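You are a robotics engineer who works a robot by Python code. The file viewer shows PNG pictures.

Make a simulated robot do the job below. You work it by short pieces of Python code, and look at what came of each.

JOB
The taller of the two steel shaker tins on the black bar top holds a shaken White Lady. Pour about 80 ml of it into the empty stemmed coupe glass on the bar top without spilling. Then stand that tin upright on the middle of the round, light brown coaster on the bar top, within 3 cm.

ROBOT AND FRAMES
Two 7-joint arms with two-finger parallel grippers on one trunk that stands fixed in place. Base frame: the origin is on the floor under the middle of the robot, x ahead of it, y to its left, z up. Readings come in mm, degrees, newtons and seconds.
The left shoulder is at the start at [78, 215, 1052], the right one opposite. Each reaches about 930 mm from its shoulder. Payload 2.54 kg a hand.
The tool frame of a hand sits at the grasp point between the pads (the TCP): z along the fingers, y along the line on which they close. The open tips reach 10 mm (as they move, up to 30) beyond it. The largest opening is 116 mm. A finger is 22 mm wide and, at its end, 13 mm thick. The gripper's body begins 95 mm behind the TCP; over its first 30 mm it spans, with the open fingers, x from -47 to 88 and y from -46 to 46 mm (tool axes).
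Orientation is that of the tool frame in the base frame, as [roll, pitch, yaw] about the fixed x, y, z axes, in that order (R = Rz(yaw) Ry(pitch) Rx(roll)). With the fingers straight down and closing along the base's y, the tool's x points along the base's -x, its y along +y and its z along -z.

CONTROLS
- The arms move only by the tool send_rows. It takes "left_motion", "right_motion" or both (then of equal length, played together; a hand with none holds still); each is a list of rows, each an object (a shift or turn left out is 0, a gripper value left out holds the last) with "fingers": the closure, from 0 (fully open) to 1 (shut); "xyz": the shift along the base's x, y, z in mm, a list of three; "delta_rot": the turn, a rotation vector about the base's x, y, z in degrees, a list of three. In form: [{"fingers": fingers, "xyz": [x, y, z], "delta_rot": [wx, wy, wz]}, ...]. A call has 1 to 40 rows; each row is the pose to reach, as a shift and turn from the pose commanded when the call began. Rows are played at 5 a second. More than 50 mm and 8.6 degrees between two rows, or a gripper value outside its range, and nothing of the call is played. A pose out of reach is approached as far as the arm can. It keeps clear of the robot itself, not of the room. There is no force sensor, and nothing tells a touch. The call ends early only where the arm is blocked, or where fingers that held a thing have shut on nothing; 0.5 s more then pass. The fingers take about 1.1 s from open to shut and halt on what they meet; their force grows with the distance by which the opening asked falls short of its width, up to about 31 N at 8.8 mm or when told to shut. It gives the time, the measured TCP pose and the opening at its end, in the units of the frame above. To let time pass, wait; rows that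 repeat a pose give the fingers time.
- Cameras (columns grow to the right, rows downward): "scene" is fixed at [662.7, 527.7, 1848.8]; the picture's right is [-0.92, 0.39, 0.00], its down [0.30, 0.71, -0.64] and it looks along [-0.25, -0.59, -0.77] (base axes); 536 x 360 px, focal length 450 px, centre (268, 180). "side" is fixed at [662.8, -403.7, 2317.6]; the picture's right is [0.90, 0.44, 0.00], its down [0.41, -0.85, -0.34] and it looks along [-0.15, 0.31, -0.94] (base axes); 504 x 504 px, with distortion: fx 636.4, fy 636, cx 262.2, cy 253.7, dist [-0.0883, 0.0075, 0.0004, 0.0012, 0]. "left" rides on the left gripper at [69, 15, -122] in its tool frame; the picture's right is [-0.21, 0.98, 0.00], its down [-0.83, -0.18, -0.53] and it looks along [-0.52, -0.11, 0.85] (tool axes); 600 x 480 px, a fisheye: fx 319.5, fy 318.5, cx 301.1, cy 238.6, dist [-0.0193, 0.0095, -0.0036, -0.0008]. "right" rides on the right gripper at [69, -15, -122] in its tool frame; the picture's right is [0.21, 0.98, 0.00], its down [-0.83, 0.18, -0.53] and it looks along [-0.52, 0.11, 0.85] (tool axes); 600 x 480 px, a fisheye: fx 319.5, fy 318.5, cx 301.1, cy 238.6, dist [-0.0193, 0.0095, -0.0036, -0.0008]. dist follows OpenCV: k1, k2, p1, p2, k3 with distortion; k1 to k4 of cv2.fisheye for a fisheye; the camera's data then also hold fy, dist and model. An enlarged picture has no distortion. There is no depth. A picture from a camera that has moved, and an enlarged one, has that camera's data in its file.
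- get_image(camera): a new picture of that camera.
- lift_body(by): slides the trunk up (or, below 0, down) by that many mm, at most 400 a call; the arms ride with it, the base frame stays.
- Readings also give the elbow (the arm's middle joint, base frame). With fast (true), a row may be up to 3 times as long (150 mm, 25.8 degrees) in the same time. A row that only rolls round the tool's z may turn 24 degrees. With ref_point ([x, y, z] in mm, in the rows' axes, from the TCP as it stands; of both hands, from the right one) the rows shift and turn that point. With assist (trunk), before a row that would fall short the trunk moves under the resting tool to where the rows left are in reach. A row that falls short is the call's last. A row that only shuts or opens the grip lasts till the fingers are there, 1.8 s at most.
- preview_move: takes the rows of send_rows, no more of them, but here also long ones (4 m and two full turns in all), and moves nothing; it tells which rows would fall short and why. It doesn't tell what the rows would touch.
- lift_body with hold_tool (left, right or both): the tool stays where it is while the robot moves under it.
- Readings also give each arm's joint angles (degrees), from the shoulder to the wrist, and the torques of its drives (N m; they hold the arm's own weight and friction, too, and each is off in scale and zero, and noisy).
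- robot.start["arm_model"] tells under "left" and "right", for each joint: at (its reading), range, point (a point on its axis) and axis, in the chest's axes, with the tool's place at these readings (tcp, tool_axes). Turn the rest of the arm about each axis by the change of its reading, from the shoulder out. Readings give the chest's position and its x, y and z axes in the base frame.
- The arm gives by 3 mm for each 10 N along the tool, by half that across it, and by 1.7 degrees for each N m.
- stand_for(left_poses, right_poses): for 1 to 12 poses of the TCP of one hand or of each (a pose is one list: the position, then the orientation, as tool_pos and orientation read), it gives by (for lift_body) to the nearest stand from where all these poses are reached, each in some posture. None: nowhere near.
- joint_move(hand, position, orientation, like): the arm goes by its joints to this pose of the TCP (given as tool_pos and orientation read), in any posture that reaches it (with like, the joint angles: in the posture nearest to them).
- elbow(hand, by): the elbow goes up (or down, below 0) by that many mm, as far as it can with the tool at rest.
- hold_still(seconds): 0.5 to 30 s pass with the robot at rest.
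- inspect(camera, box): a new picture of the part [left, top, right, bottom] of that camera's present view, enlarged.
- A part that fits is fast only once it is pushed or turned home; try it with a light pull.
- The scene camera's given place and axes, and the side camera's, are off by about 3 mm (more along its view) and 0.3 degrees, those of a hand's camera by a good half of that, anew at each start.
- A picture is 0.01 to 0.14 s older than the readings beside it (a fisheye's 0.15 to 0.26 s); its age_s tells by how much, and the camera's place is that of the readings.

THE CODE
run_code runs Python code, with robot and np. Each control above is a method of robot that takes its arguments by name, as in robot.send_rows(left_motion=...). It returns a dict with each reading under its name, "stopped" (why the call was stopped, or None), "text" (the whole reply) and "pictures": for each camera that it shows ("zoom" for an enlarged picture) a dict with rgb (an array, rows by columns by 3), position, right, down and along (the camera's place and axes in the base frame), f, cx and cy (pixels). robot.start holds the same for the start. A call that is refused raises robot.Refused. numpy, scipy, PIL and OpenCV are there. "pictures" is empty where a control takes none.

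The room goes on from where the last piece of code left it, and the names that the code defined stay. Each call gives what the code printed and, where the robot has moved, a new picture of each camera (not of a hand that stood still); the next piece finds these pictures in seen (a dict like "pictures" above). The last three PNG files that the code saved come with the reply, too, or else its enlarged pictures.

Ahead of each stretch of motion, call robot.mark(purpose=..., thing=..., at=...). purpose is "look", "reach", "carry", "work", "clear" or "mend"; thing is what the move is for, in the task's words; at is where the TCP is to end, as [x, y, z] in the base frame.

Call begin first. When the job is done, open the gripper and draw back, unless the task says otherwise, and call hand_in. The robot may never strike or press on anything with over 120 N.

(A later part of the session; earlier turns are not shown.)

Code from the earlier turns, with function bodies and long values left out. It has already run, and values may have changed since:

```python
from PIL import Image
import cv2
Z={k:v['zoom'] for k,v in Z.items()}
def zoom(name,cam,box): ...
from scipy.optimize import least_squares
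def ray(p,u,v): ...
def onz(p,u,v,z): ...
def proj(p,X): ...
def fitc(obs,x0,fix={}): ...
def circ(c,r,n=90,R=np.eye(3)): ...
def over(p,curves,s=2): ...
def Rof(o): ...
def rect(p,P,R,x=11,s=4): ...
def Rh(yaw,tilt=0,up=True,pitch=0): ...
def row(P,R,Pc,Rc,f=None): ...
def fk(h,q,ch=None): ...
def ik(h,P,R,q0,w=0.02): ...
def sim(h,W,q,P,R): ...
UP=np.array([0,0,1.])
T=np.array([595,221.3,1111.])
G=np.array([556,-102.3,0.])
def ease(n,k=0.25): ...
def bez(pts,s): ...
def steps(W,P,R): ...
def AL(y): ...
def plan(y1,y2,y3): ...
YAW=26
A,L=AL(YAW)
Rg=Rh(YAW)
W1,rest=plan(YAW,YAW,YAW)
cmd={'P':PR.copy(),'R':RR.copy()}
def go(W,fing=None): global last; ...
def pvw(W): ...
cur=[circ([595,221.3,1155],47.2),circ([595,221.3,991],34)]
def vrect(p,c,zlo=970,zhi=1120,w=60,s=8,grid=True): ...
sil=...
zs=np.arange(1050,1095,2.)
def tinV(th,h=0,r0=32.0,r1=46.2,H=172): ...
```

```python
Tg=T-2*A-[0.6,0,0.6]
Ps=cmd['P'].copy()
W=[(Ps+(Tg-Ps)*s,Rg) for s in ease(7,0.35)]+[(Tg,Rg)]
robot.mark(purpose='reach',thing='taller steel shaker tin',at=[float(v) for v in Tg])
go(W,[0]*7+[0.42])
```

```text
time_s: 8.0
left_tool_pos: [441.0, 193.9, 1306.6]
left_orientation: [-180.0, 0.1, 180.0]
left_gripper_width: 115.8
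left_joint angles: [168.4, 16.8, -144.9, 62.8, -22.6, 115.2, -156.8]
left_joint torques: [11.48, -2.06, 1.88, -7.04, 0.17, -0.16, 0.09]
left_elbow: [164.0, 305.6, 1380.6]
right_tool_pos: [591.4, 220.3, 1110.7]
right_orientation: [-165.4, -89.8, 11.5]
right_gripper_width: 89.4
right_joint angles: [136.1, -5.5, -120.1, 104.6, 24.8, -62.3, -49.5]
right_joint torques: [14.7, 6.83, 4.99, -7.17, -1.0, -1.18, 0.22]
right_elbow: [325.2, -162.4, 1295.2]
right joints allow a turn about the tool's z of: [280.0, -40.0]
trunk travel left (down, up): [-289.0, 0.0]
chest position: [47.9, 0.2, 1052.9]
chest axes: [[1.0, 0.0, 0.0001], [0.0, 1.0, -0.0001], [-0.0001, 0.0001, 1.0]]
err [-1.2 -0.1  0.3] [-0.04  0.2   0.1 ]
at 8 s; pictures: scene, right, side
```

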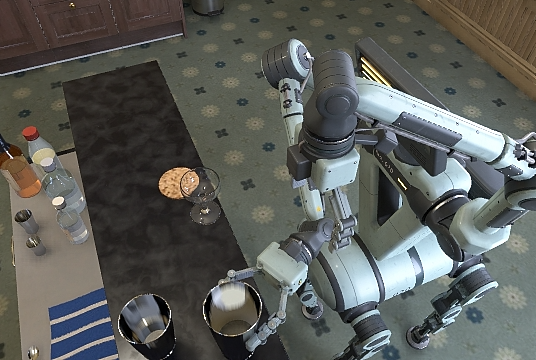

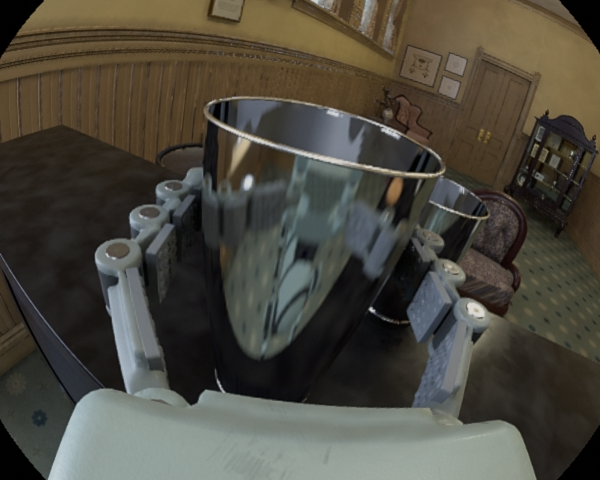

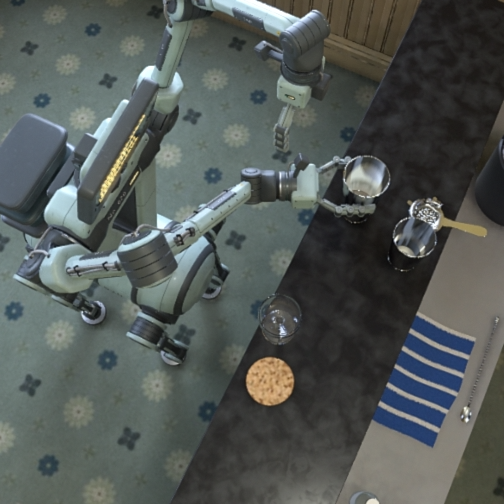

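```python
grip_pic=seen['right'];grip_read=last
cur=[circ([595.5,222,1155],47.2),circ([595.5,222,991],34)]
Image.fromarray(over(zoom('g_sc','scene',[185,255,305,360]),cur)).save('a.png')
Image.fromarray(over(zoom('g_si','side',[305,135,400,230]),cur)).save('b.png')
Image.fromarray(over(zoom('g_r','right',[190,10,460,280]),cur)).save('c.png')
```

```text
at 8 s; pictures: a.png, b.png, c.png
```

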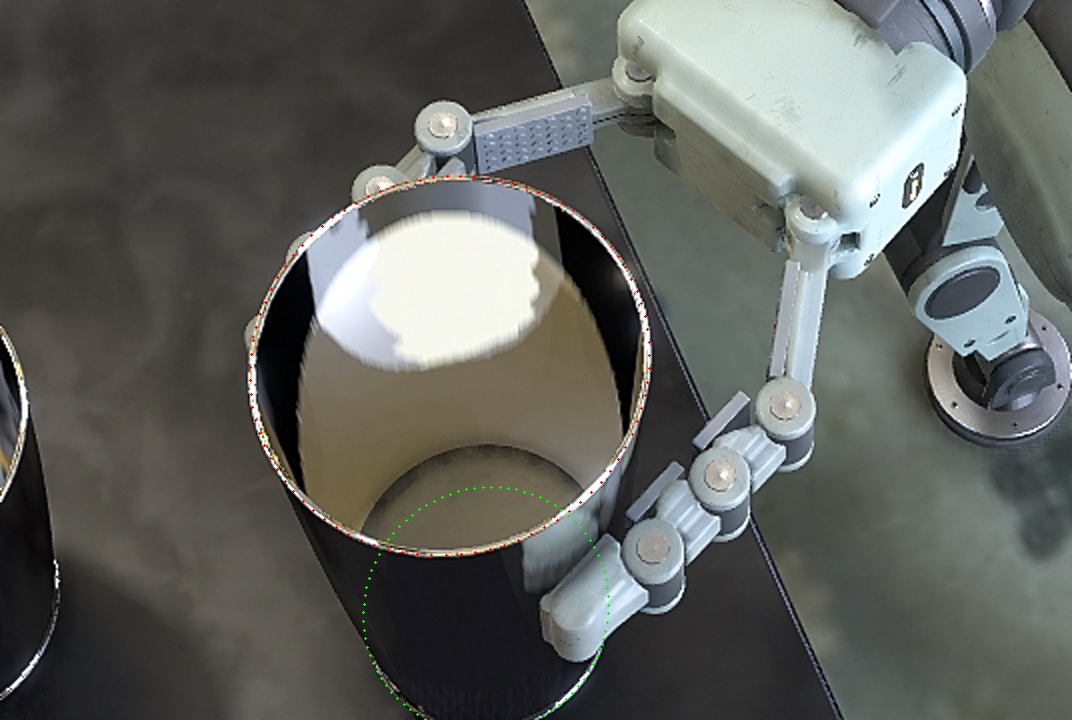

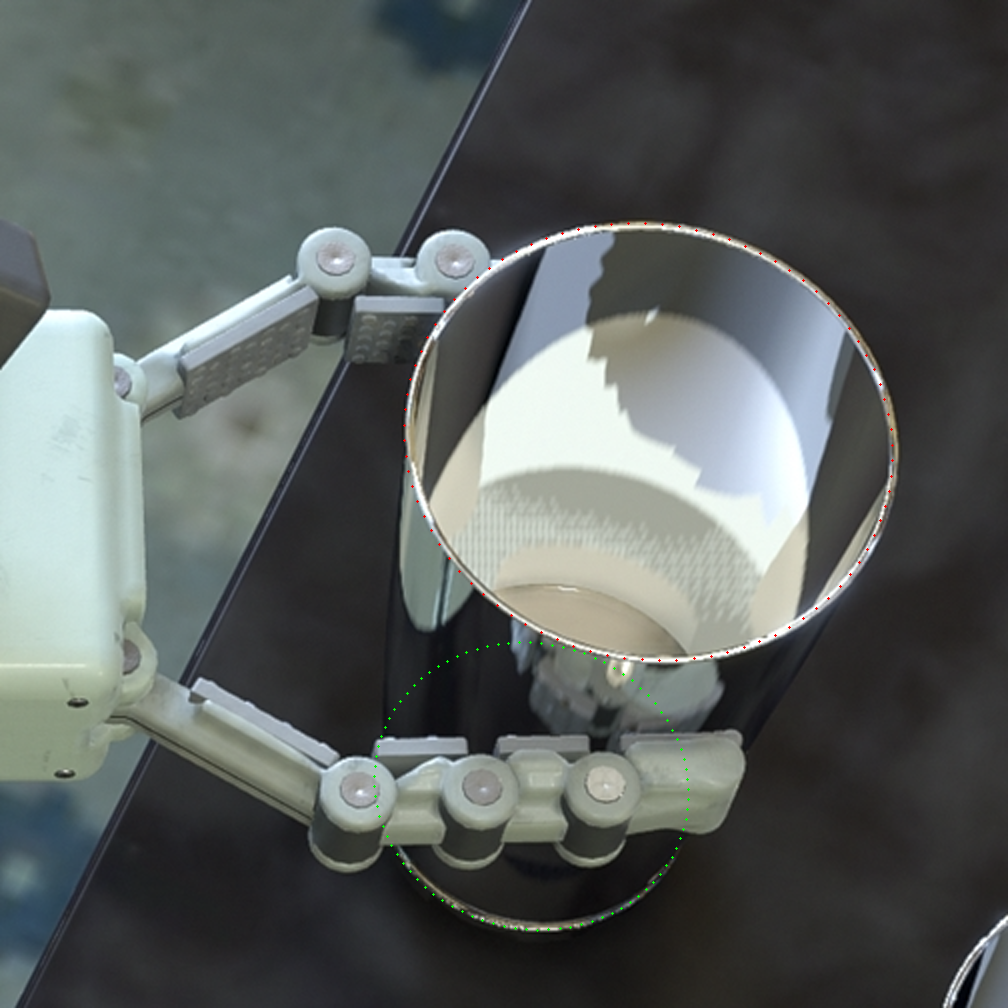

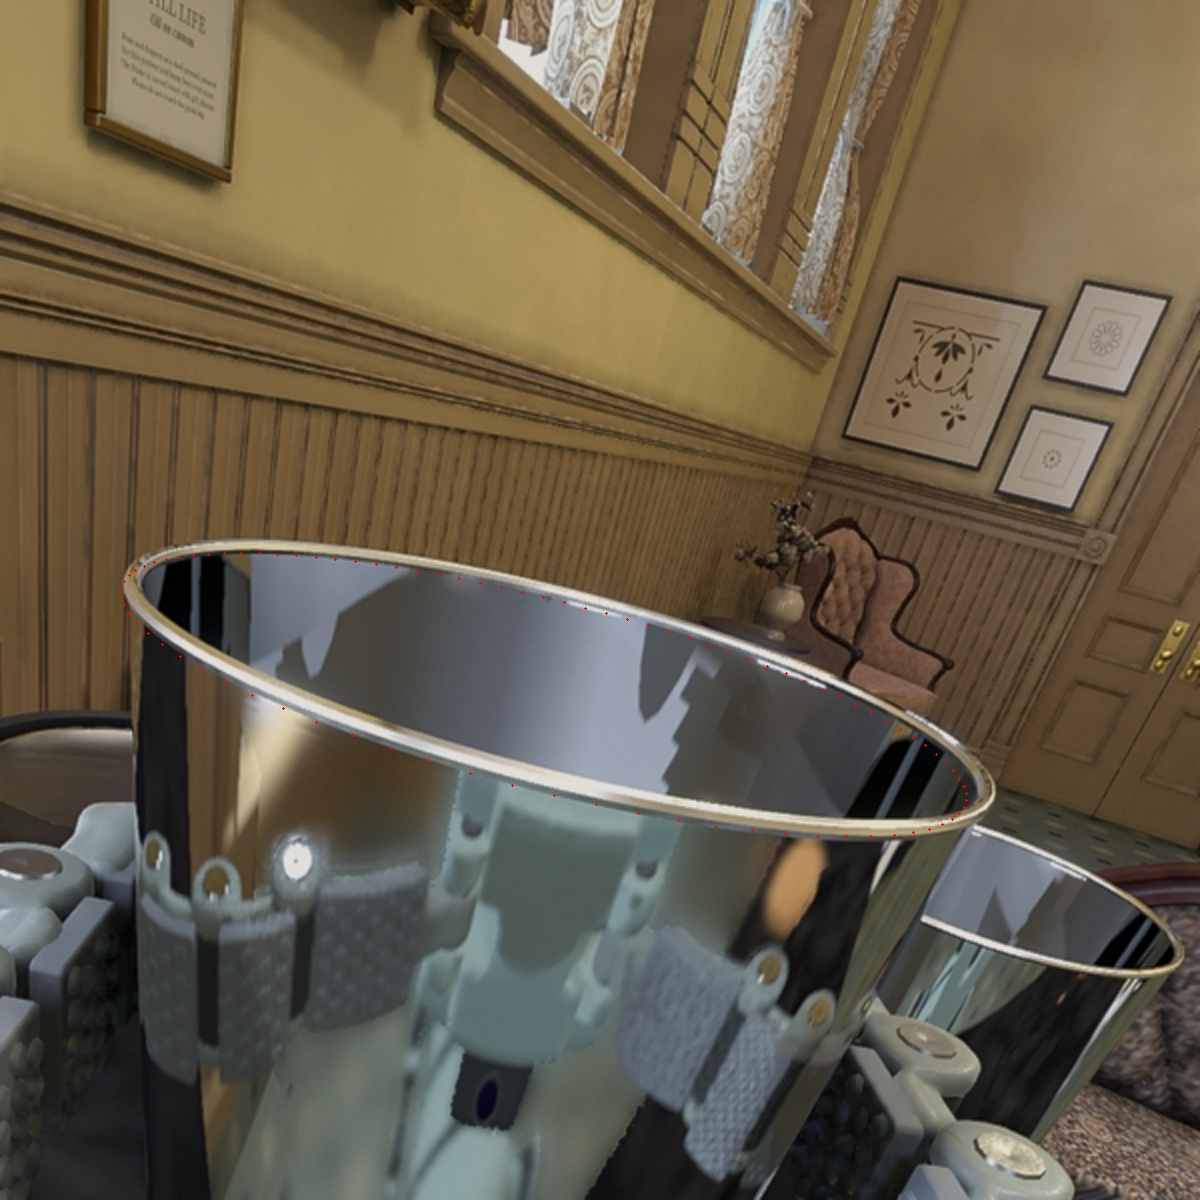

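```python
RIM=np.array([44.5,0,3.5]);LIP=RIM+np.array([0,-47,0])
print('lip dir',(Rg@np.array([0,-1,0])).round(2),L.round(2))
an=np.linspace(0,2*np.pi,36,endpoint=False)
tinpts=np.array([[RIM[0]-s,r*np.cos(a),RIM[2]+r*np.sin(a)] for s in np.linspace(0,175,36) for r in [48-s*14.5/175] for a in an])
def fingpts(w): return np.array([[x,sg*(w/2+y),z] for x in np.linspace(-13,13,5) for sg in(-1,1) for z in np.linspace(-70,22,20) for y in (0,7,13,21 if z<4 else 13)])
body=np.array([[x,y,z] for x in np.linspace(-62,100,10) for y in np.linspace(-48,48,7) for z in np.linspace(-92,-170,6)])
def dcyl(X,c,r,top):
    dr=np.linalg.norm(X[:,:2]-np.array(c[:2]),axis=1)-r;dz=X[:,2]-top
    return np.where((dr>0)&(dz>0),np.hypot(dr,dz),np.maximum(dr,dz)).min()
def dbox(X,lo,hi): return np.linalg.norm(np.maximum(0,np.maximum(np.array(lo)-X,X-np.array(hi))),axis=1).min()
def clr(W,w=89.4,tin=True):
    for P,R in W:
        t=tinpts@R.T+P;f=fingpts(w)@R.T+P;b=body@R.T+P;al=np.r_[t,f,b]
        print(P.round(),'tilt',np.degrees(np.arccos(R[2,0])).round(1),'lip',(P+R@LIP).round(),'glass t/f/b',[round(dcyl(x,G,44,1095)) for x in (t,f,b)],'small',round(dcyl(al,[729,159],44,1118)),'lh',round(dbox(al,[427,113,1295],[455,275,1400])),'zmin',round(t[:,2].min()))
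def pourpose(th,back=20,z=1126):
    R=Rh(YAW,-th);return G-back*L+z*UP-R@LIP,R
Pe,Re=pourpose(55,20,1160)
Ps=cmd['P'].copy();n=28
cp=[Ps,Ps+[0,0,70],[592,60,1215],[592,-20,1300],Pe+[0,0,70],Pe]
ss=np.linspace(0,1,400);cv=np.array([bez(cp,s) for s in ss]);ln=np.r_[0,np.cumsum(np.linalg.norm(np.diff(cv,axis=0),axis=1))]
def sst(x): x=np.clip(x,0,1);return x*x*(3-2*x)
W2=[(bez(cp,np.interp(s*ln[-1],ln,ss)),Rh(YAW,-55*sst(((i+1)/n-0.45)/0.55))) for i,s in enumerate(ease(n,0.3))]
clr(W2);print(steps(W2,Ps,Rg))
print(pvw(W2+[pourpose(70,20,1132),pourpose(75),pourpose(83)]))
```

```text
lip dir [-0.44  0.9   0.  ] [-0.44  0.9   0.  ]
[ 593.  220. 1112.] tilt 0.0 lip [ 575.  264. 1157.] glass t/f/b [239, 189, 182] small 49 lh 83 zmin 982
[ 593.  220. 1118.] tilt 0.0 lip [ 575.  263. 1163.] glass t/f/b [239, 188, 181] small 49 lh 77 zmin 988
[ 593.  216. 1128.] tilt 0.0 lip [ 575.  260. 1172.] glass t/f/b [236, 186, 178] small 49 lh 67 zmin 997
[ 593.  209. 1139.] tilt 0.0 lip [ 575.  253. 1184.] glass t/f/b [230, 181, 172] small 48 lh 56 zmin 1009
[ 593.  198. 1151.] tilt 0.0 lip [ 575.  242. 1196.] glass t/f/b [221, 172, 162] small 52 lh 44 zmin 1021
[ 592.  184. 1163.] tilt 0.0 lip [ 575.  228. 1208.] glass t/f/b [207, 162, 150] small 51 lh 32 zmin 1033
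[ 592.  167. 1175.] tilt 0.0 lip [ 575.  211. 1219.] glass t/f/b [192, 151, 135] small 50 lh 20 zmin 1044
[ 592.  149. 1186.] tilt 0.0 lip [ 575.  192. 1230.] glass t/f/b [174, 140, 121] small 51 lh 9 zmin 1055
[ 592.  129. 1196.] tilt 0.0 lip [ 575.  173. 1240.] glass t/f/b [156, 131, 107] small 55 lh 2 zmin 1065
[ 592.  109. 1205.] tilt 0.0 lip [ 575.  153. 1250.] glass t/f/b [137, 125, 95] small 61 lh 15 zmin 1075
[ 592.   89. 1214.] tilt 0.0 lip [ 575.  133. 1258.] glass t/f/b [118, 120, 86] small 70 lh 34 zmin 1083
[ 592.   69. 1221.] tilt 0.0 lip [ 574.  113. 1266.] glass t/f/b [99, 119, 79] small 81 lh 52 zmin 1091
[ 592.   48. 1228.] tilt 0.1 lip [ 574.   92. 1273.] glass t/f/b [79, 122, 77] small 94 lh 70 zmin 1098
[ 592.   27. 1234.] tilt 1.3 lip [ 574.   72. 1278.] glass t/f/b [58, 128, 79] small 109 lh 87 zmin 1103
[ 592.    6. 1239.] tilt 3.6 lip [ 573.   52. 1281.] glass t/f/b [37, 134, 84] small 127 lh 102 zmin 1107
[ 591.  -16. 1243.] tilt 6.9 lip [ 572.   32. 1281.] glass t/f/b [22, 140, 88] small 147 lh 119 zmin 1109
[ 591.  -38. 1245.] tilt 10.9 lip [ 570.   13. 1280.] glass t/f/b [19, 135, 87] small 169 lh 134 zmin 1110
[ 591.  -59. 1245.] tilt 15.5 lip [ 569.   -6. 1276.] glass t/f/b [16, 126, 81] small 191 lh 149 zmin 1111
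[ 591.  -81. 1244.] tilt 20.6 lip [ 568.  -26. 1269.] glass t/f/b [15, 115, 75] small 211 lh 164 zmin 1110
[ 590. -103. 1240.] tilt 25.9 lip [ 567.  -46. 1259.] glass t/f/b [15, 104, 70] small 225 lh 179 zmin 1108
[ 590. -123. 1233.] tilt 31.2 lip [ 566.  -65. 1247.] glass t/f/b [32, 93, 68] small 240 lh 193 zmin 1104
[ 590. -142. 1224.] tilt 36.5 lip [ 565.  -82. 1232.] glass t/f/b [47, 80, 70] small 251 lh 208 zmin 1100
[ 590. -157. 1214.] tilt 41.4 lip [ 565.  -97. 1216.] glass t/f/b [56, 65, 77] small 261 lh 222 zmin 1094
[ 590. -168. 1202.] tilt 45.8 lip [ 564. -109. 1199.] glass t/f/b [57, 51, 83] small 263 lh 234 zmin 1087
[ 589. -175. 1190.] tilt 49.6 lip [ 564. -116. 1183.] glass t/f/b [54, 37, 84] small 264 lh 244 zmin 1080
[ 589. -178. 1181.] tilt 52.5 lip [ 565. -119. 1171.] glass t/f/b [49, 27, 81] small 263 lh 251 zmin 1075
[ 589. -179. 1175.] tilt 54.3 lip [ 565. -120. 1163.] glass t/f/b [45, 22, 78] small 262 lh 255 zmin 1072
[ 589. -179. 1173.] tilt 55.0 lip [ 565. -120. 1160.] glass t/f/b [43, 21, 77] small 262 lh 256 zmin 1071
[21.9  5.3]
every row is in reach
at 8 s; pictures: scene, side
```

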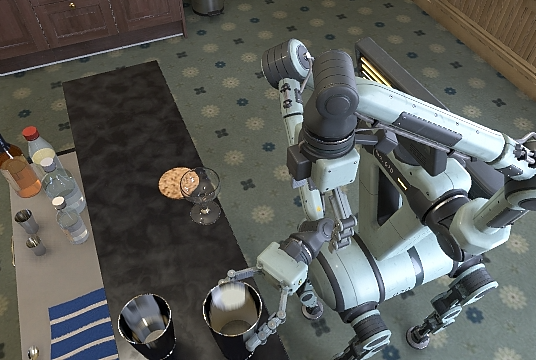

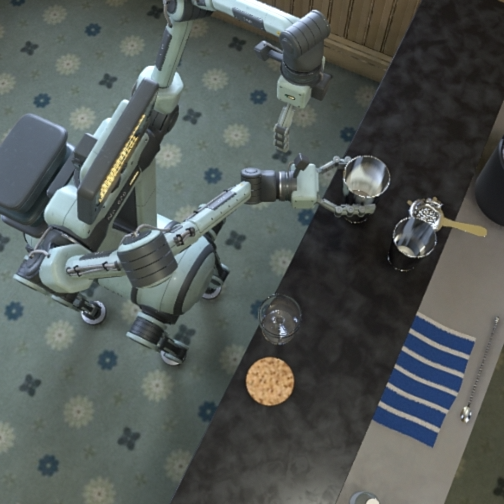

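```python
from scipy.interpolate import CubicSpline
def spl(wp):
    wp=np.array(wp,float);u=np.r_[0,np.cumsum(np.linalg.norm(np.diff(wp,axis=0),axis=1))]
    cs=CubicSpline(u,wp,bc_type='natural');uu=np.linspace(0,u[-1],600);c=cs(uu);ln=np.r_[0,np.cumsum(np.linalg.norm(np.diff(c,axis=0),axis=1))]
    return lambda s: cs(np.interp(s*ln[-1],ln,uu))
Pe,Re=pourpose(55,20,1170)
f=spl([Ps,Ps+[0,-10,22],[595,130,1166],[600,50,1230],[603,-40,1262],[600,-130,1252],Pe])
n=28
W2=[(f(s),Rh(YAW,-55*sst(((i+1)/n-0.45)/0.55))) for i,s in enumerate(ease(n,0.3))]
clr(W2);print(steps(W2,Ps,Rg))
print(pvw(W2+[pourpose(70,20,1132),pourpose(75),pourpose(83)]))
```

```text
[ 593.  220. 1112.] tilt 0.0 lip [ 575.  264. 1157.] glass t/f/b [238, 188, 181] small 49 lh 83 zmin 982
[ 593.  218. 1118.] tilt 0.0 lip [ 575.  261. 1163.] glass t/f/b [237, 186, 179] small 49 lh 77 zmin 988
[ 593.  213. 1127.] tilt 0.0 lip [ 575.  257. 1172.] glass t/f/b [233, 183, 176] small 48 lh 68 zmin 997
[ 593.  205. 1138.] tilt 0.0 lip [ 575.  249. 1183.] glass t/f/b [226, 176, 168] small 48 lh 57 zmin 1008
[ 593.  191. 1147.] tilt 0.0 lip [ 575.  235. 1192.] glass t/f/b [213, 165, 156] small 50 lh 48 zmin 1017
[ 593.  173. 1154.] tilt 0.0 lip [ 576.  217. 1198.] glass t/f/b [196, 149, 139] small 48 lh 41 zmin 1023
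[ 594.  153. 1159.] tilt 0.0 lip [ 577.  197. 1203.] glass t/f/b [176, 132, 121] small 47 lh 36 zmin 1028
[ 595.  132. 1165.] tilt 0.0 lip [ 577.  175. 1210.] glass t/f/b [156, 116, 102] small 49 lh 30 zmin 1035
[ 596.  112. 1176.] tilt 0.0 lip [ 578.  156. 1220.] glass t/f/b [138, 105, 85] small 54 lh 24 zmin 1045
[ 597.   94. 1190.] tilt 0.0 lip [ 580.  138. 1234.] glass t/f/b [122, 103, 74] small 61 lh 32 zmin 1059
[ 598.   78. 1205.] tilt 0.0 lip [ 581.  122. 1250.] glass t/f/b [108, 108, 71] small 69 lh 46 zmin 1075
[ 599.   62. 1220.] tilt 0.0 lip [ 582.  106. 1265.] glass t/f/b [94, 117, 73] small 79 lh 61 zmin 1090
[ 600.   44. 1234.] tilt 0.1 lip [ 583.   88. 1278.] glass t/f/b [78, 127, 80] small 90 lh 78 zmin 1104
[ 601.   24. 1245.] tilt 1.3 lip [ 583.   69. 1288.] glass t/f/b [61, 138, 89] small 105 lh 90 zmin 1114
[ 602.    3. 1253.] tilt 3.6 lip [ 583.   50. 1294.] glass t/f/b [46, 148, 97] small 123 lh 103 zmin 1120
[ 603.  -18. 1258.] tilt 6.9 lip [ 583.   30. 1297.] glass t/f/b [38, 155, 102] small 145 lh 120 zmin 1125
[ 603.  -40. 1262.] tilt 10.9 lip [ 582.   10. 1297.] glass t/f/b [37, 149, 101] small 169 lh 139 zmin 1128
[ 603.  -63. 1264.] tilt 15.5 lip [ 581.  -10. 1295.] glass t/f/b [36, 143, 97] small 194 lh 154 zmin 1130
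[ 603.  -85. 1264.] tilt 20.6 lip [ 580.  -30. 1290.] glass t/f/b [36, 134, 95] small 217 lh 169 zmin 1130
[ 602. -107. 1261.] tilt 25.9 lip [ 578.  -50. 1281.] glass t/f/b [39, 126, 90] small 232 lh 184 zmin 1129
[ 600. -128. 1253.] tilt 31.2 lip [ 576.  -69. 1267.] glass t/f/b [51, 113, 85] small 246 lh 199 zmin 1124
[ 598. -144. 1240.] tilt 36.5 lip [ 573.  -85. 1248.] glass t/f/b [62, 96, 82] small 255 lh 210 zmin 1116
[ 596. -156. 1226.] tilt 41.4 lip [ 571.  -96. 1228.] glass t/f/b [66, 77, 81] small 261 lh 219 zmin 1105
[ 594. -165. 1211.] tilt 45.8 lip [ 568. -105. 1209.] glass t/f/b [64, 60, 84] small 262 lh 229 zmin 1096
[ 592. -171. 1199.] tilt 49.6 lip [ 567. -111. 1192.] glass t/f/b [60, 46, 85] small 262 lh 238 zmin 1089
[ 591. -175. 1190.] tilt 52.5 lip [ 566. -116. 1180.] glass t/f/b [56, 36, 84] small 263 lh 245 zmin 1084
[ 590. -178. 1185.] tilt 54.3 lip [ 565. -119. 1173.] glass t/f/b [53, 31, 83] small 264 lh 250 zmin 1082
[ 589. -179. 1183.] tilt 55.0 lip [ 565. -120. 1170.] glass t/f/b [52, 29, 83] small 264 lh 252 zmin 1081
[22.4  5.3]
every row is in reach
at 8 s; pictures: scene, side
```

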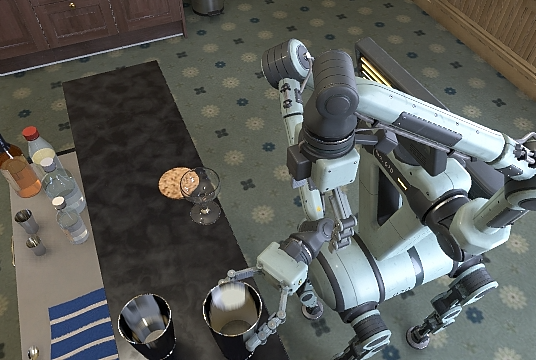

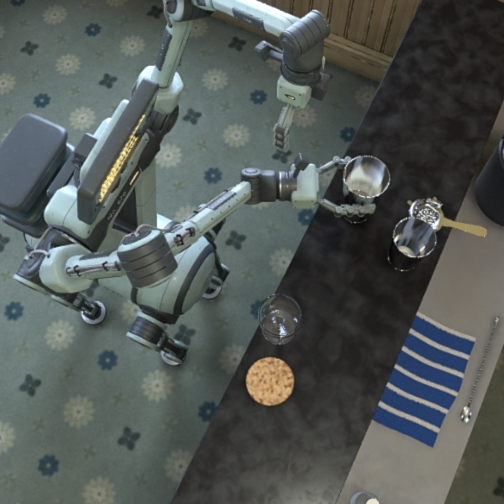

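```python
robot.mark(purpose='carry',thing='taller steel shaker tin',at=[float(v) for v in Pe])
go(W2)
def tincur(rd=None):
    rd=rd or last;P=np.array(rd['right_tool_pos']);R=Rof(rd['right_orientation'])
    a=np.linspace(0,2*np.pi,90)
    return [np.stack([RIM[0]-s+0*a,r*np.cos(a),RIM[2]+r*np.sin(a)],1)@R.T+P for s,r in((0,47.2),(164,34))]+[circ(G+[0,0,1094],41.9)]
Image.fromarray(over(zoom('p_sc','scene',[125,75,275,225]),tincur())).save('a.png')
Image.fromarray(over(zoom('p_si','side',[205,270,355,420]),tincur())).save('b.png')
Image.fromarray(over(zoom('p_r','right',[190,10,460,280]),tincur())).save('c.png')
```

```text
time_s: 14.1
left_tool_pos: [441.4, 193.8, 1306.4]
left_orientation: [-180.0, 0.1, 180.0]
left_gripper_width: 115.8
left_joint angles: [168.4, 16.8, -144.9, 62.9, -22.6, 115.2, -156.8]
left_joint torques: [11.75, -2.53, 1.91, -7.02, 0.15, -0.19, 0.1]
left_elbow: [162.2, 304.6, 1381.1]
right_tool_pos: [591.2, -180.8, 1182.9]
right_orientation: [90.2, -35.3, 115.7]
right_gripper_width: 89.4
right_joint angles: [148.0, 70.6, -128.5, 128.6, 30.7, -26.9, -152.3]
right_joint torques: [12.0, -6.54, 10.04, -5.38, -1.34, 0.39, 0.06]
right_elbow: [159.6, -540.2, 1160.8]
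right joints allow a turn about the tool's z of: [360.0, -40.0]
trunk travel left (down, up): [-289.0, 0.0]
chest position: [48.3, 0.1, 1052.9]
chest axes: [[1.0, 0.0, -0.0004], [0.0, 1.0, 0.0001], [0.0004, -0.0001, 1.0]]
err [ 1.8 -2.  -0.1] [ 0.2   0.28 -0.18]
at 14 s; pictures: scene, right, side, a.png, b.png, c.png
```

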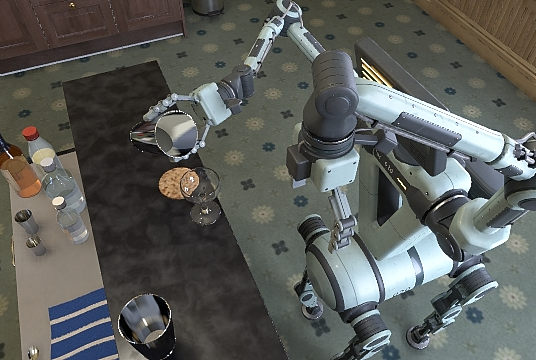

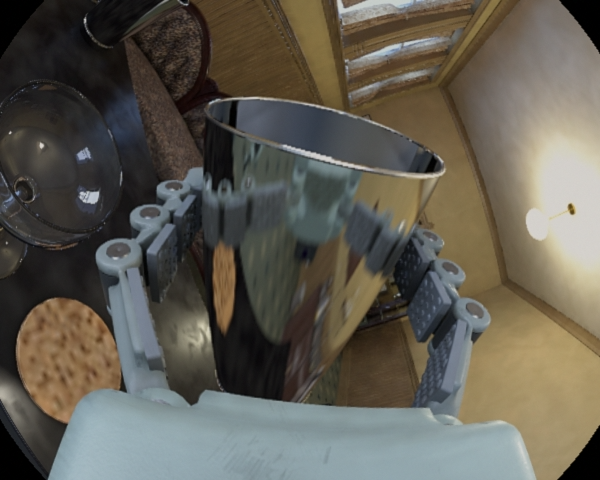

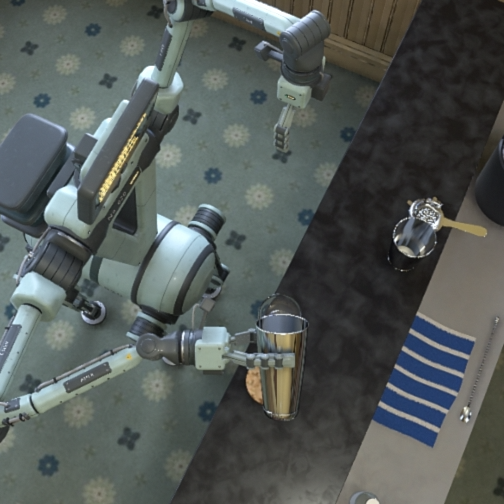

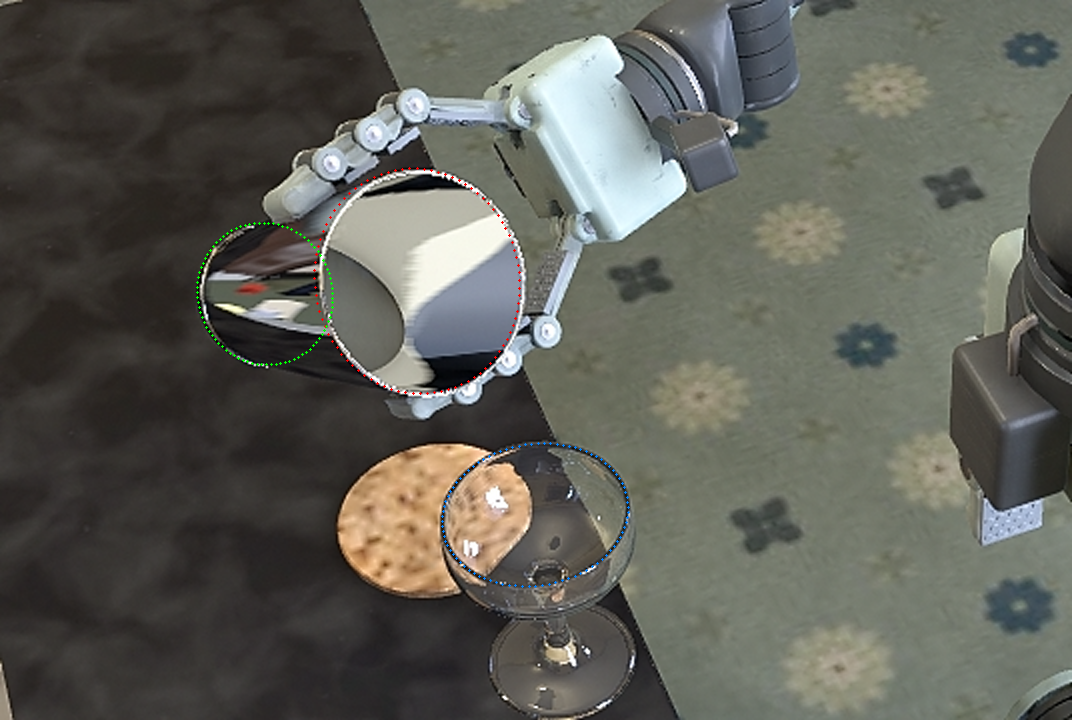

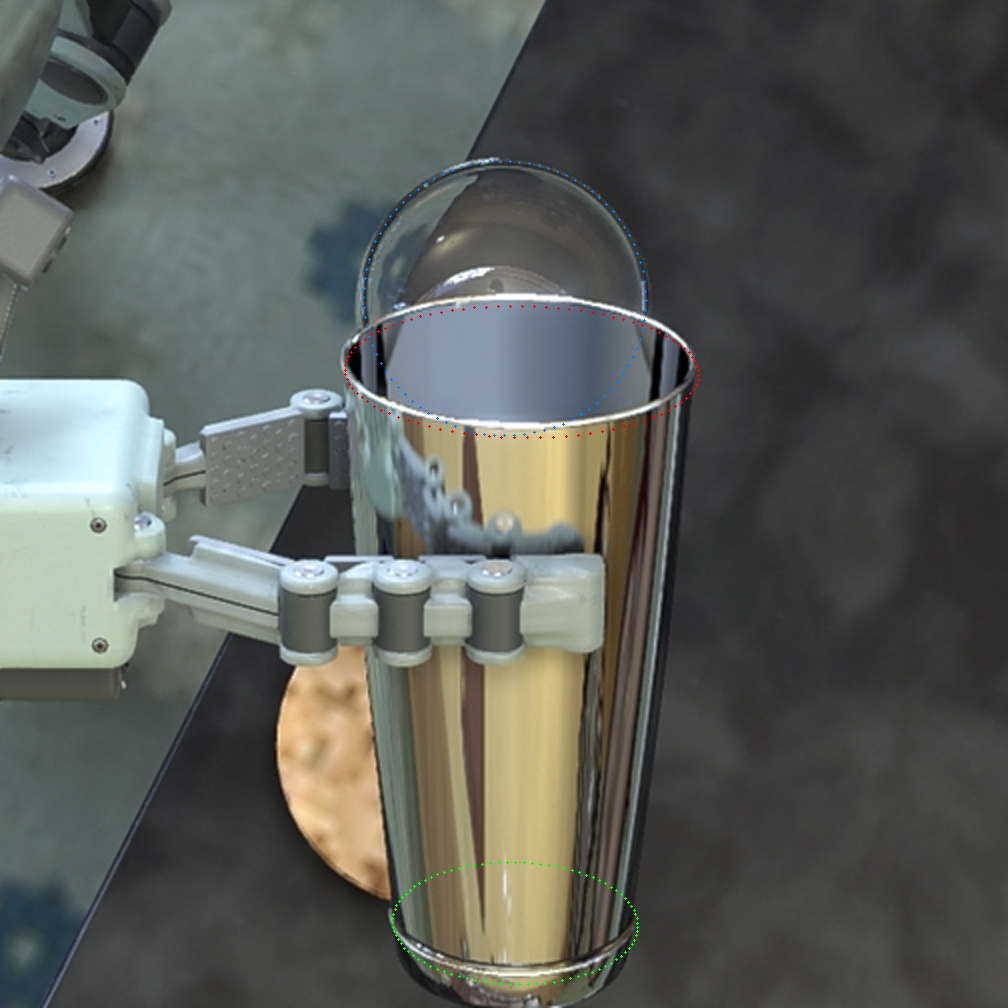

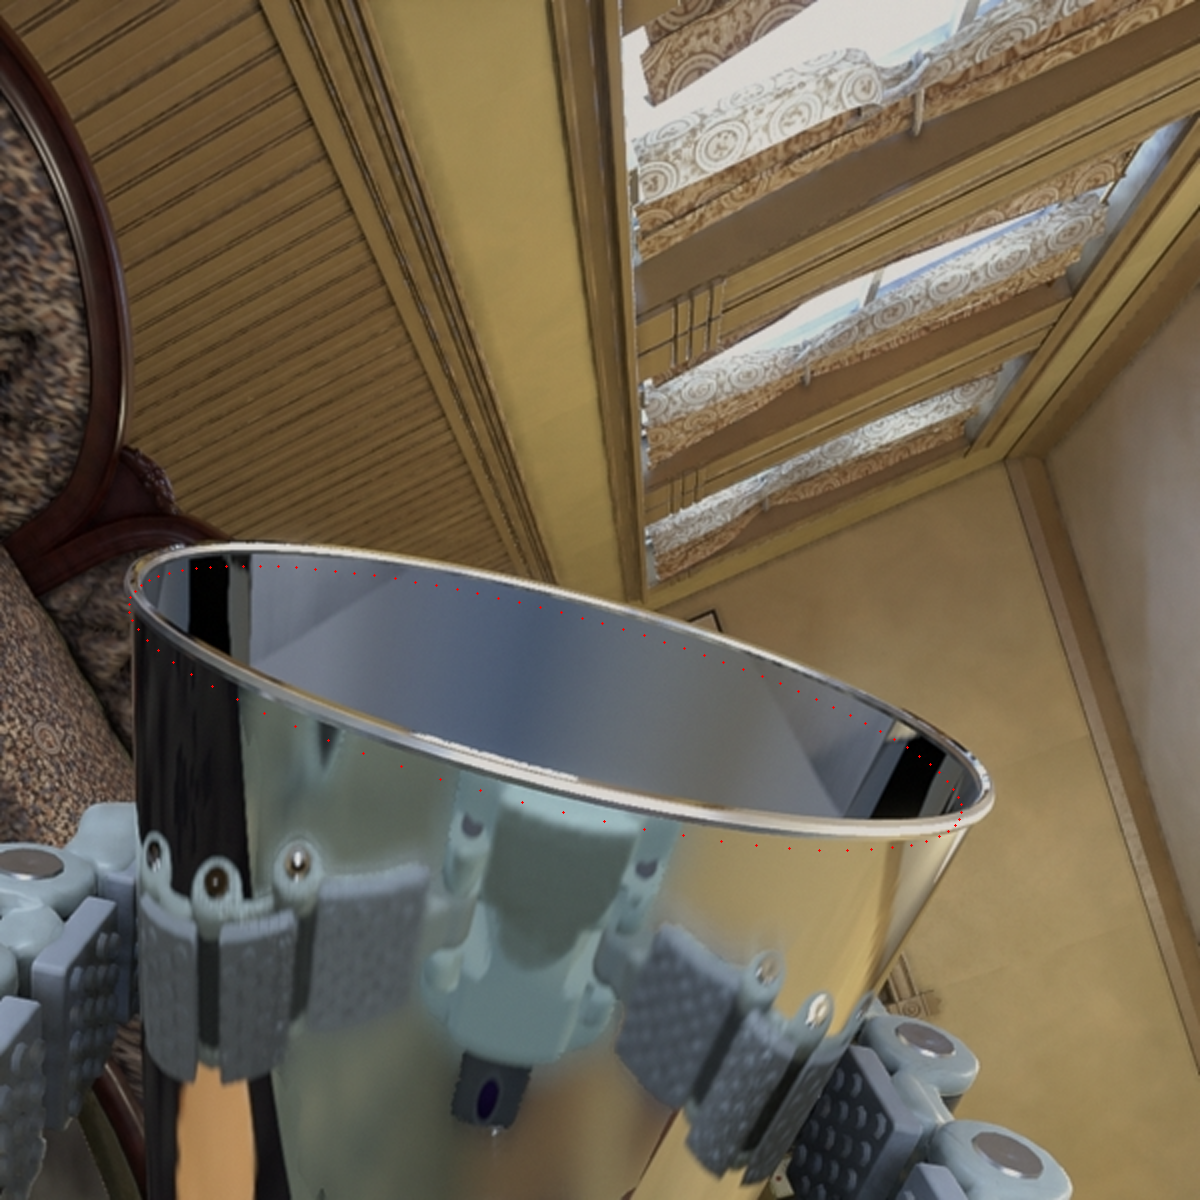

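```python
rd55=last
Image.fromarray(over(zoom('q_sc','scene',[146,103,206,163]),tincur()[:1])).save('a.png')
pl=robot.get_image(camera='left')['pictures']['left']
uv=proj(pl,tincur()[0]);print(uv.min(0),uv.max(0))
c=uv.mean(0)
Image.fromarray(over(zoom('q_l','left',[int(c[0]-45),int(c[1]-45),int(c[0]+45),int(c[1]+45)]),tincur()[:1])).save('b.png')
Image.fromarray(over(zoom('q_r','right',[0,60,130,280]),tincur()[2:])).save('c.png')
```

```text
[ 41.71836132 292.3133654 ] [105.69952855 361.10951589]
at 14 s; pictures: a.png, b.png, c.png
```

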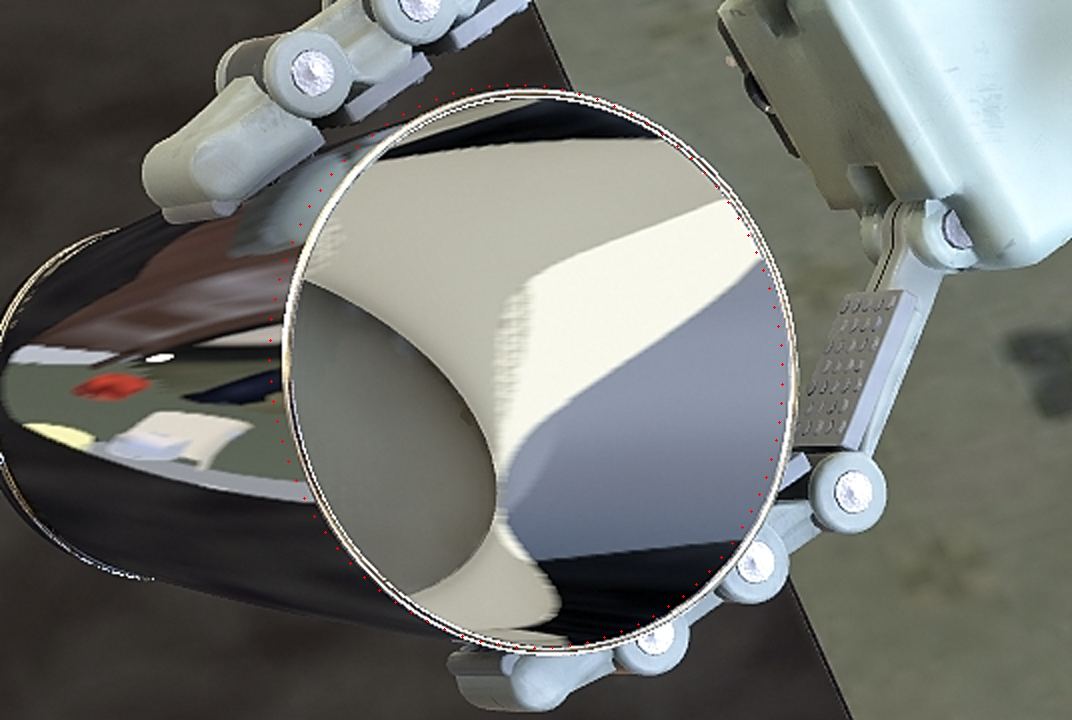

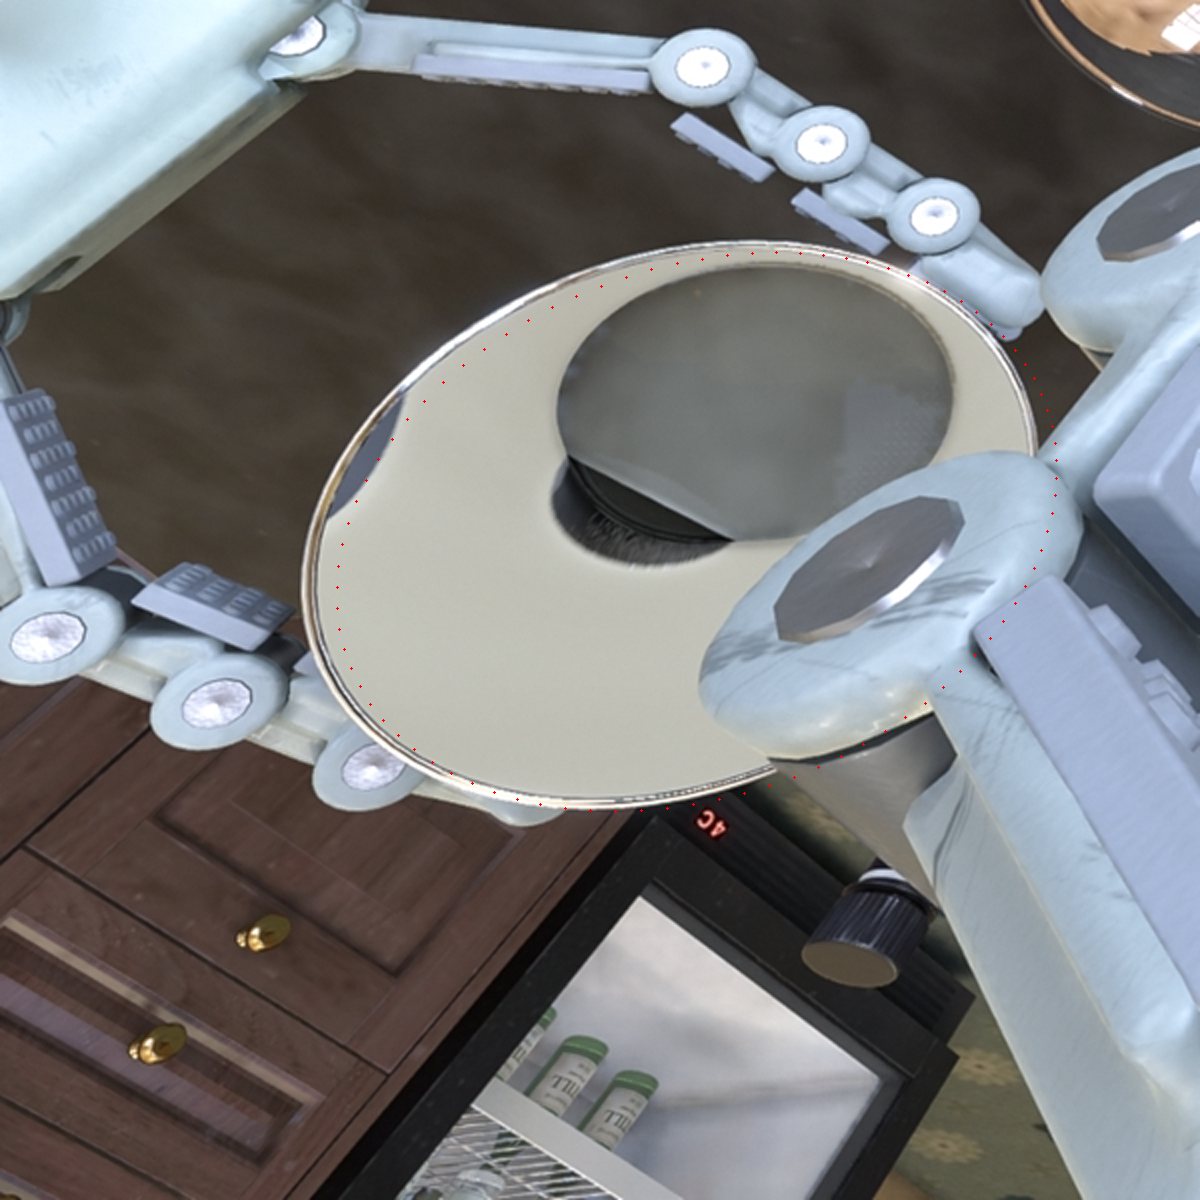

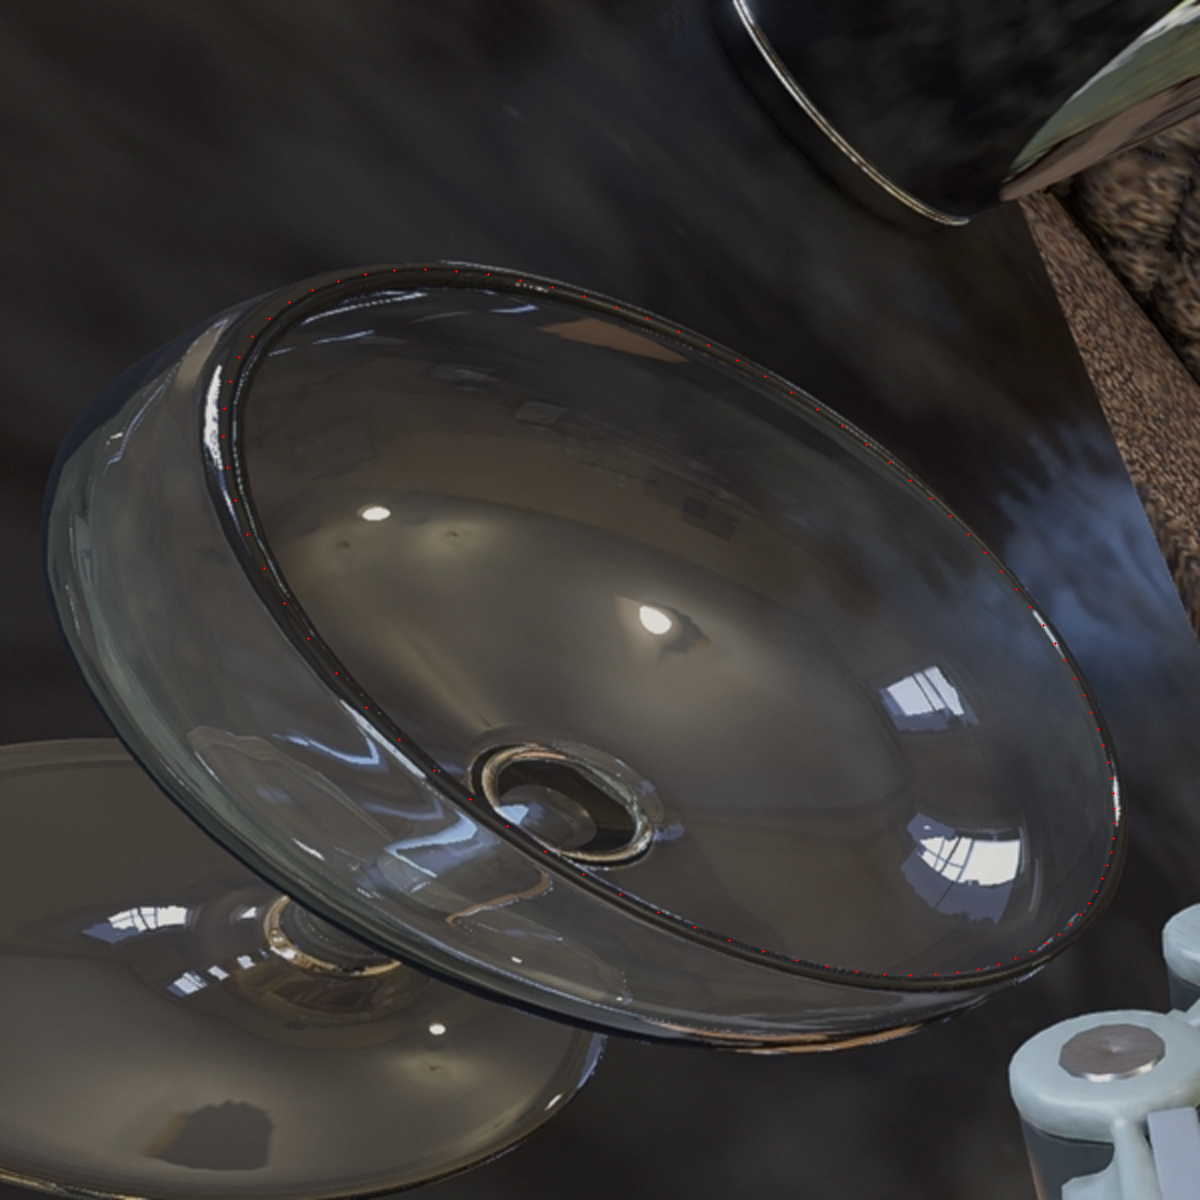

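```python
obs={'q_sc':dict(rim=[(288,360),(310,245),(380,148),(460,105),(540,93),(640,118),(730,197),(780,300),(794,400),(765,525),(690,612),(560,652),(450,626),(350,548),(300,450)],
 liq=[(305,282),(360,308),(420,352),(470,412),(495,480),(490,530),(460,570),(412,595)],ch=[]),
'q_l':dict(rim=[(308,590),(330,490),(410,378),(530,298),(640,259),(760,245),(880,262),(970,315),(1025,400),(1033,440),(740,776),(580,803),(450,782),(350,712)],
 liq=[(558,415),(580,355),(640,300),(710,273),(780,265),(860,282),(925,325),(953,390),(935,455),(780,538),(566,450)],ch=[(572,457),(650,498),(728,539)])}
P=np.array(rd55['right_tool_pos']);R=Rof(rd55['right_orientation'])
ax=R[:,0];rc=P+R@RIM
def fitliq(obs,ax,rc,r0,r1,ks):
    def res(q):
        h,H=q[:2];out=[]
        for j,k in enumerate(ks):
            off=q[2+3*j:5+3*j];c=rc+off;p=Z[k];o=p['position'];out+=list(0.1*off)
            for u,v in obs[k]['rim']:
                d=ray(p,u/2,v/2);X=o+d*((c-o)@ax)/(d@ax);out.append(np.linalg.norm(X-c)-47.2)
            for u,v in obs[k]['liq']:
                X=onz(p,u/2,v/2,c[2]+h);s=(c-X)@ax;out.append(np.linalg.norm(X-c+s*ax)-(r1+(r0-r1)*s/172))
            for u,v in obs[k]['ch']:
                X=onz(p,u/2,v/2,c[2]+h);out.append(0.5*((c-X)@ax-H))
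        out.append(0.01*(H-172))
        return out
    s=least_squares(res,[-70,172]+[0]*3*len(ks));return s
th=np.degrees(np.arccos(ax[2]))
for r0,r1 in [(32,46.4),(31.5,46.4),(31,46.4),(32.5,46.4),(32,47),(33,46.4)]:
  for ks in (['q_sc'],['q_l']):
    s=fitliq(obs,ax,rc,r0,r1,ks);h,H=s.x[:2]
    print(r0,r1,ks,s.x.round(1),np.std(s.fun).round(2),'V',round(tinV(th,h+r1*np.sin(np.radians(th)),r1+(r0-r1)*H/172,r1,H),1))
# tin outer silhouette in r_tin
p=Z['r_tin'];o=p['position']
for u,v in [(312,185),(306,300),(301,480),(297,650),(296,800),(296,950),(895,325),(852,440),(760,655),(680,838),(620,970),(592,1028)]:
    d=ray(p,u/2,v/2);t=(T[:2]-o[:2])@d[:2]/(d[:2]@d[:2]);X=o+t*d;print(X[2].round(1),np.linalg.norm(X[:2]-T[:2]).round(1),end=' | ')
print()
p=Z['q_r']
gs=[(230,310),(150,355),(85,415),(50,480),(42,540),(60,635),(118,738),(200,828),(285,895),(400,962),(520,1012),(610,1035),(760,1054),(900,1040)]
print(zs);print(np.array([min(np.linalg.norm(onz(p,u/2,v/2,z)[:2]-G[:2]) for u,v in gs) for z in zs]).round(1))
```

```text
32 46.4 ['q_sc'] [-80.8 172.   -2.4  -1.3  -3.9] 0.37 V 125.5
32 46.4 ['q_l'] [-81.5 175.5  -3.1  -1.8   0.3] 0.34 V 131.2
31.5 46.4 ['q_sc'] [-80.2 172.   -2.4  -1.2  -3.8] 0.36 V 125.4
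31.5 46.4 ['q_l'] [-80.  172.5  -3.2  -1.8   0.3] 0.35 V 128.2
31 46.4 ['q_sc'] [-79.7 172.   -2.4  -1.2  -3.8] 0.36 V 125.3
31 46.4 ['q_l'] [-78.7 169.7  -3.3  -1.7   0.3] 0.37 V 125.3
32.5 46.4 ['q_sc'] [-81.3 172.   -2.4  -1.3  -3.9] 0.38 V 125.4
32.5 46.4 ['q_l'] [-82.9 178.5  -3.   -1.9   0.2] 0.33 V 134.4
32 47 ['q_sc'] [-81.1 172.   -2.4  -1.4  -4. ] 0.35 V 124.2
32 47 ['q_l'] [-81.9 176.2  -2.9  -2.1   0.2] 0.3 V 131.7
33 46.4 ['q_sc'] [-81.8 172.   -2.4  -1.3  -4. ] 0.39 V 125.3
33 46.4 ['q_l'] [-84.5 181.6  -2.8  -2.    0.2] 0.33 V 137.8
1151.0 45.9 | 1134.4 45.1 | 1104.9 42.8 | 1072.2 40.1 | 1038.4 36.9 | 998.6 32.9 | 1151.7 47.5 | 1133.4 47.1 | 1092.7 44.2 | 1050.2 40.8 | 1013.3 37.5 | 994.9 35.5 | 
[1050. 1052. 1054. 1056. 1058. 1060. 1062. 1064. 1066. 1068. 1070. 1072.
 1074. 1076. 1078. 1080. 1082. 1084. 1086. 1088. 1090. 1092. 1094.]
[31.5 32.6 33.8 35.  36.1 37.3 38.5 39.6 40.8 41.8 42.7 43.4 43.9 44.
 44.2 44.1 44.1 44.  43.7 43.5 43.4 43.4 43.4]
at 14 s; pictures: none, as the robot has not moved
```

```python
zo=np.array([1151.3,1134,1100,1060,1025,997]);ro=np.array([46.8,46.1,43.6,40.3,37.2,34.2])
pc=np.polyfit(1155.5-zo,ro-0.7,2);print(pc,np.polyval(pc,[0,86,172]))
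def rin(s): return np.polyval(pc,s)
def tinV2(th,h=0,H=172):
    th=np.radians(th);s=np.linspace(0,H,600);r=rin(s)
    x0=np.clip((-s*np.cos(th)+r[0]*np.sin(th)-h)/np.sin(th)/r,-1,1)
    return np.mean(r*r*(np.arccos(x0)-x0*np.sqrt(1-x0*x0)))*H/1000
def fitliq2(ob,k,rd):
    P=np.array(rd['right_tool_pos']);R=Rof(rd['right_orientation']);ax=R[:,0];rc=P+R@RIM
    def res(q):
        h,H=q[:2];off=q[2:5];c=rc+off;p=Z[k];o=p['position'];out=list(0.1*off)
        for u,v in ob['rim']:
            d=ray(p,u/2,v/2);X=o+d*((c-o)@ax)/(d@ax);out.append(np.linalg.norm(X-c)-47.2)
        for u,v in ob['liq']:
            X=onz(p,u/2,v/2,c[2]+h);s=(c-X)@ax;out.append(np.linalg.norm(X-c+s*ax)-rin(s))
        for u,v in ob['ch']:
            X=onz(p,u/2,v/2,c[2]+h);out.append(0.5*((c-X)@ax-H))
        out.append(0.01*(H-172));return out
    s=least_squares(res,[-70,172,0,0,0]);th=np.degrees(np.arccos(ax[2]))
    hh=s.x[0]+rin(0)*np.sin(np.radians(th))
    print(k,s.x.round(1),np.std(s.fun).round(2),'tilt',round(th,2),'head',round(hh,1),'V',round(tinV2(th,hh,s.x[1]),1))
for k in obs: fitliq2(obs[k],k,rd55)
print([(t,round(tinV2(t)),round(tinV2(t,1)),round(tinV2(t,2))) for t in range(72,86)])
s=np.linspace(1155.5-1018,172,50);print('upright',np.mean(np.pi*rin(s)**2)*(s[-1]-s[0])/1000)
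clr([pourpose(t,18,z) for t,z in [(60,1155),(65,1142),(70,1133),(74,1129),(77,1127),(80,1127)]])
```

```text
[-1.74079358e-04 -5.40863598e-02  4.64555487e+01] [46.45554868 40.5166308  32.00273106]
q_sc [-82.6 172.   -2.5  -1.8  -4.2] 0.34 tilt 54.7 head -44.7 V 119.9
q_l [-8.350e+01  1.791e+02 -2.300e+00 -3.200e+00 -1.000e-01] 0.34 tilt 54.7 head -45.6 V 134.1
[(72, 191, 203, 215), (73, 172, 183, 195), (74, 153, 164, 175), (75, 135, 146, 157), (76, 117, 128, 138), (77, 100, 110, 120), (78, 84, 94, 103), (79, 69, 78, 87), (80, 54, 63, 72), (81, 41, 49, 57), (82, 29, 36, 44), (83, 18, 24, 31), (84, 9, 14, 20), (85, 3, 7, 11)]
upright 124.67970453736388
[ 588. -176. 1173.] tilt 60.0 lip [ 564. -118. 1155.] glass t/f/b [42, 20, 75] small 259 lh 256 zmin 1079
[ 587. -174. 1166.] tilt 65.0 lip [ 564. -118. 1142.] glass t/f/b [34, 13, 69] small 255 lh 261 zmin 1080
[ 586. -172. 1162.] tilt 70.0 lip [ 564. -118. 1133.] glass t/f/b [29, 8, 65] small 253 lh 260 zmin 1086
[ 585. -170. 1162.] tilt 74.0 lip [ 564. -118. 1129.] glass t/f/b [27, 7, 63] small 251 lh 256 zmin 1094
[ 584. -168. 1163.] tilt 77.0 lip [ 564. -118. 1127.] glass t/f/b [27, 7, 61] small 250 lh 252 zmin 1101
[ 584. -167. 1166.] tilt 80.0 lip [ 564. -118. 1127.] glass t/f/b [29, 8, 61] small 249 lh 248 zmin 1110
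at 14 s; pictures: none, as the robot has not moved
```

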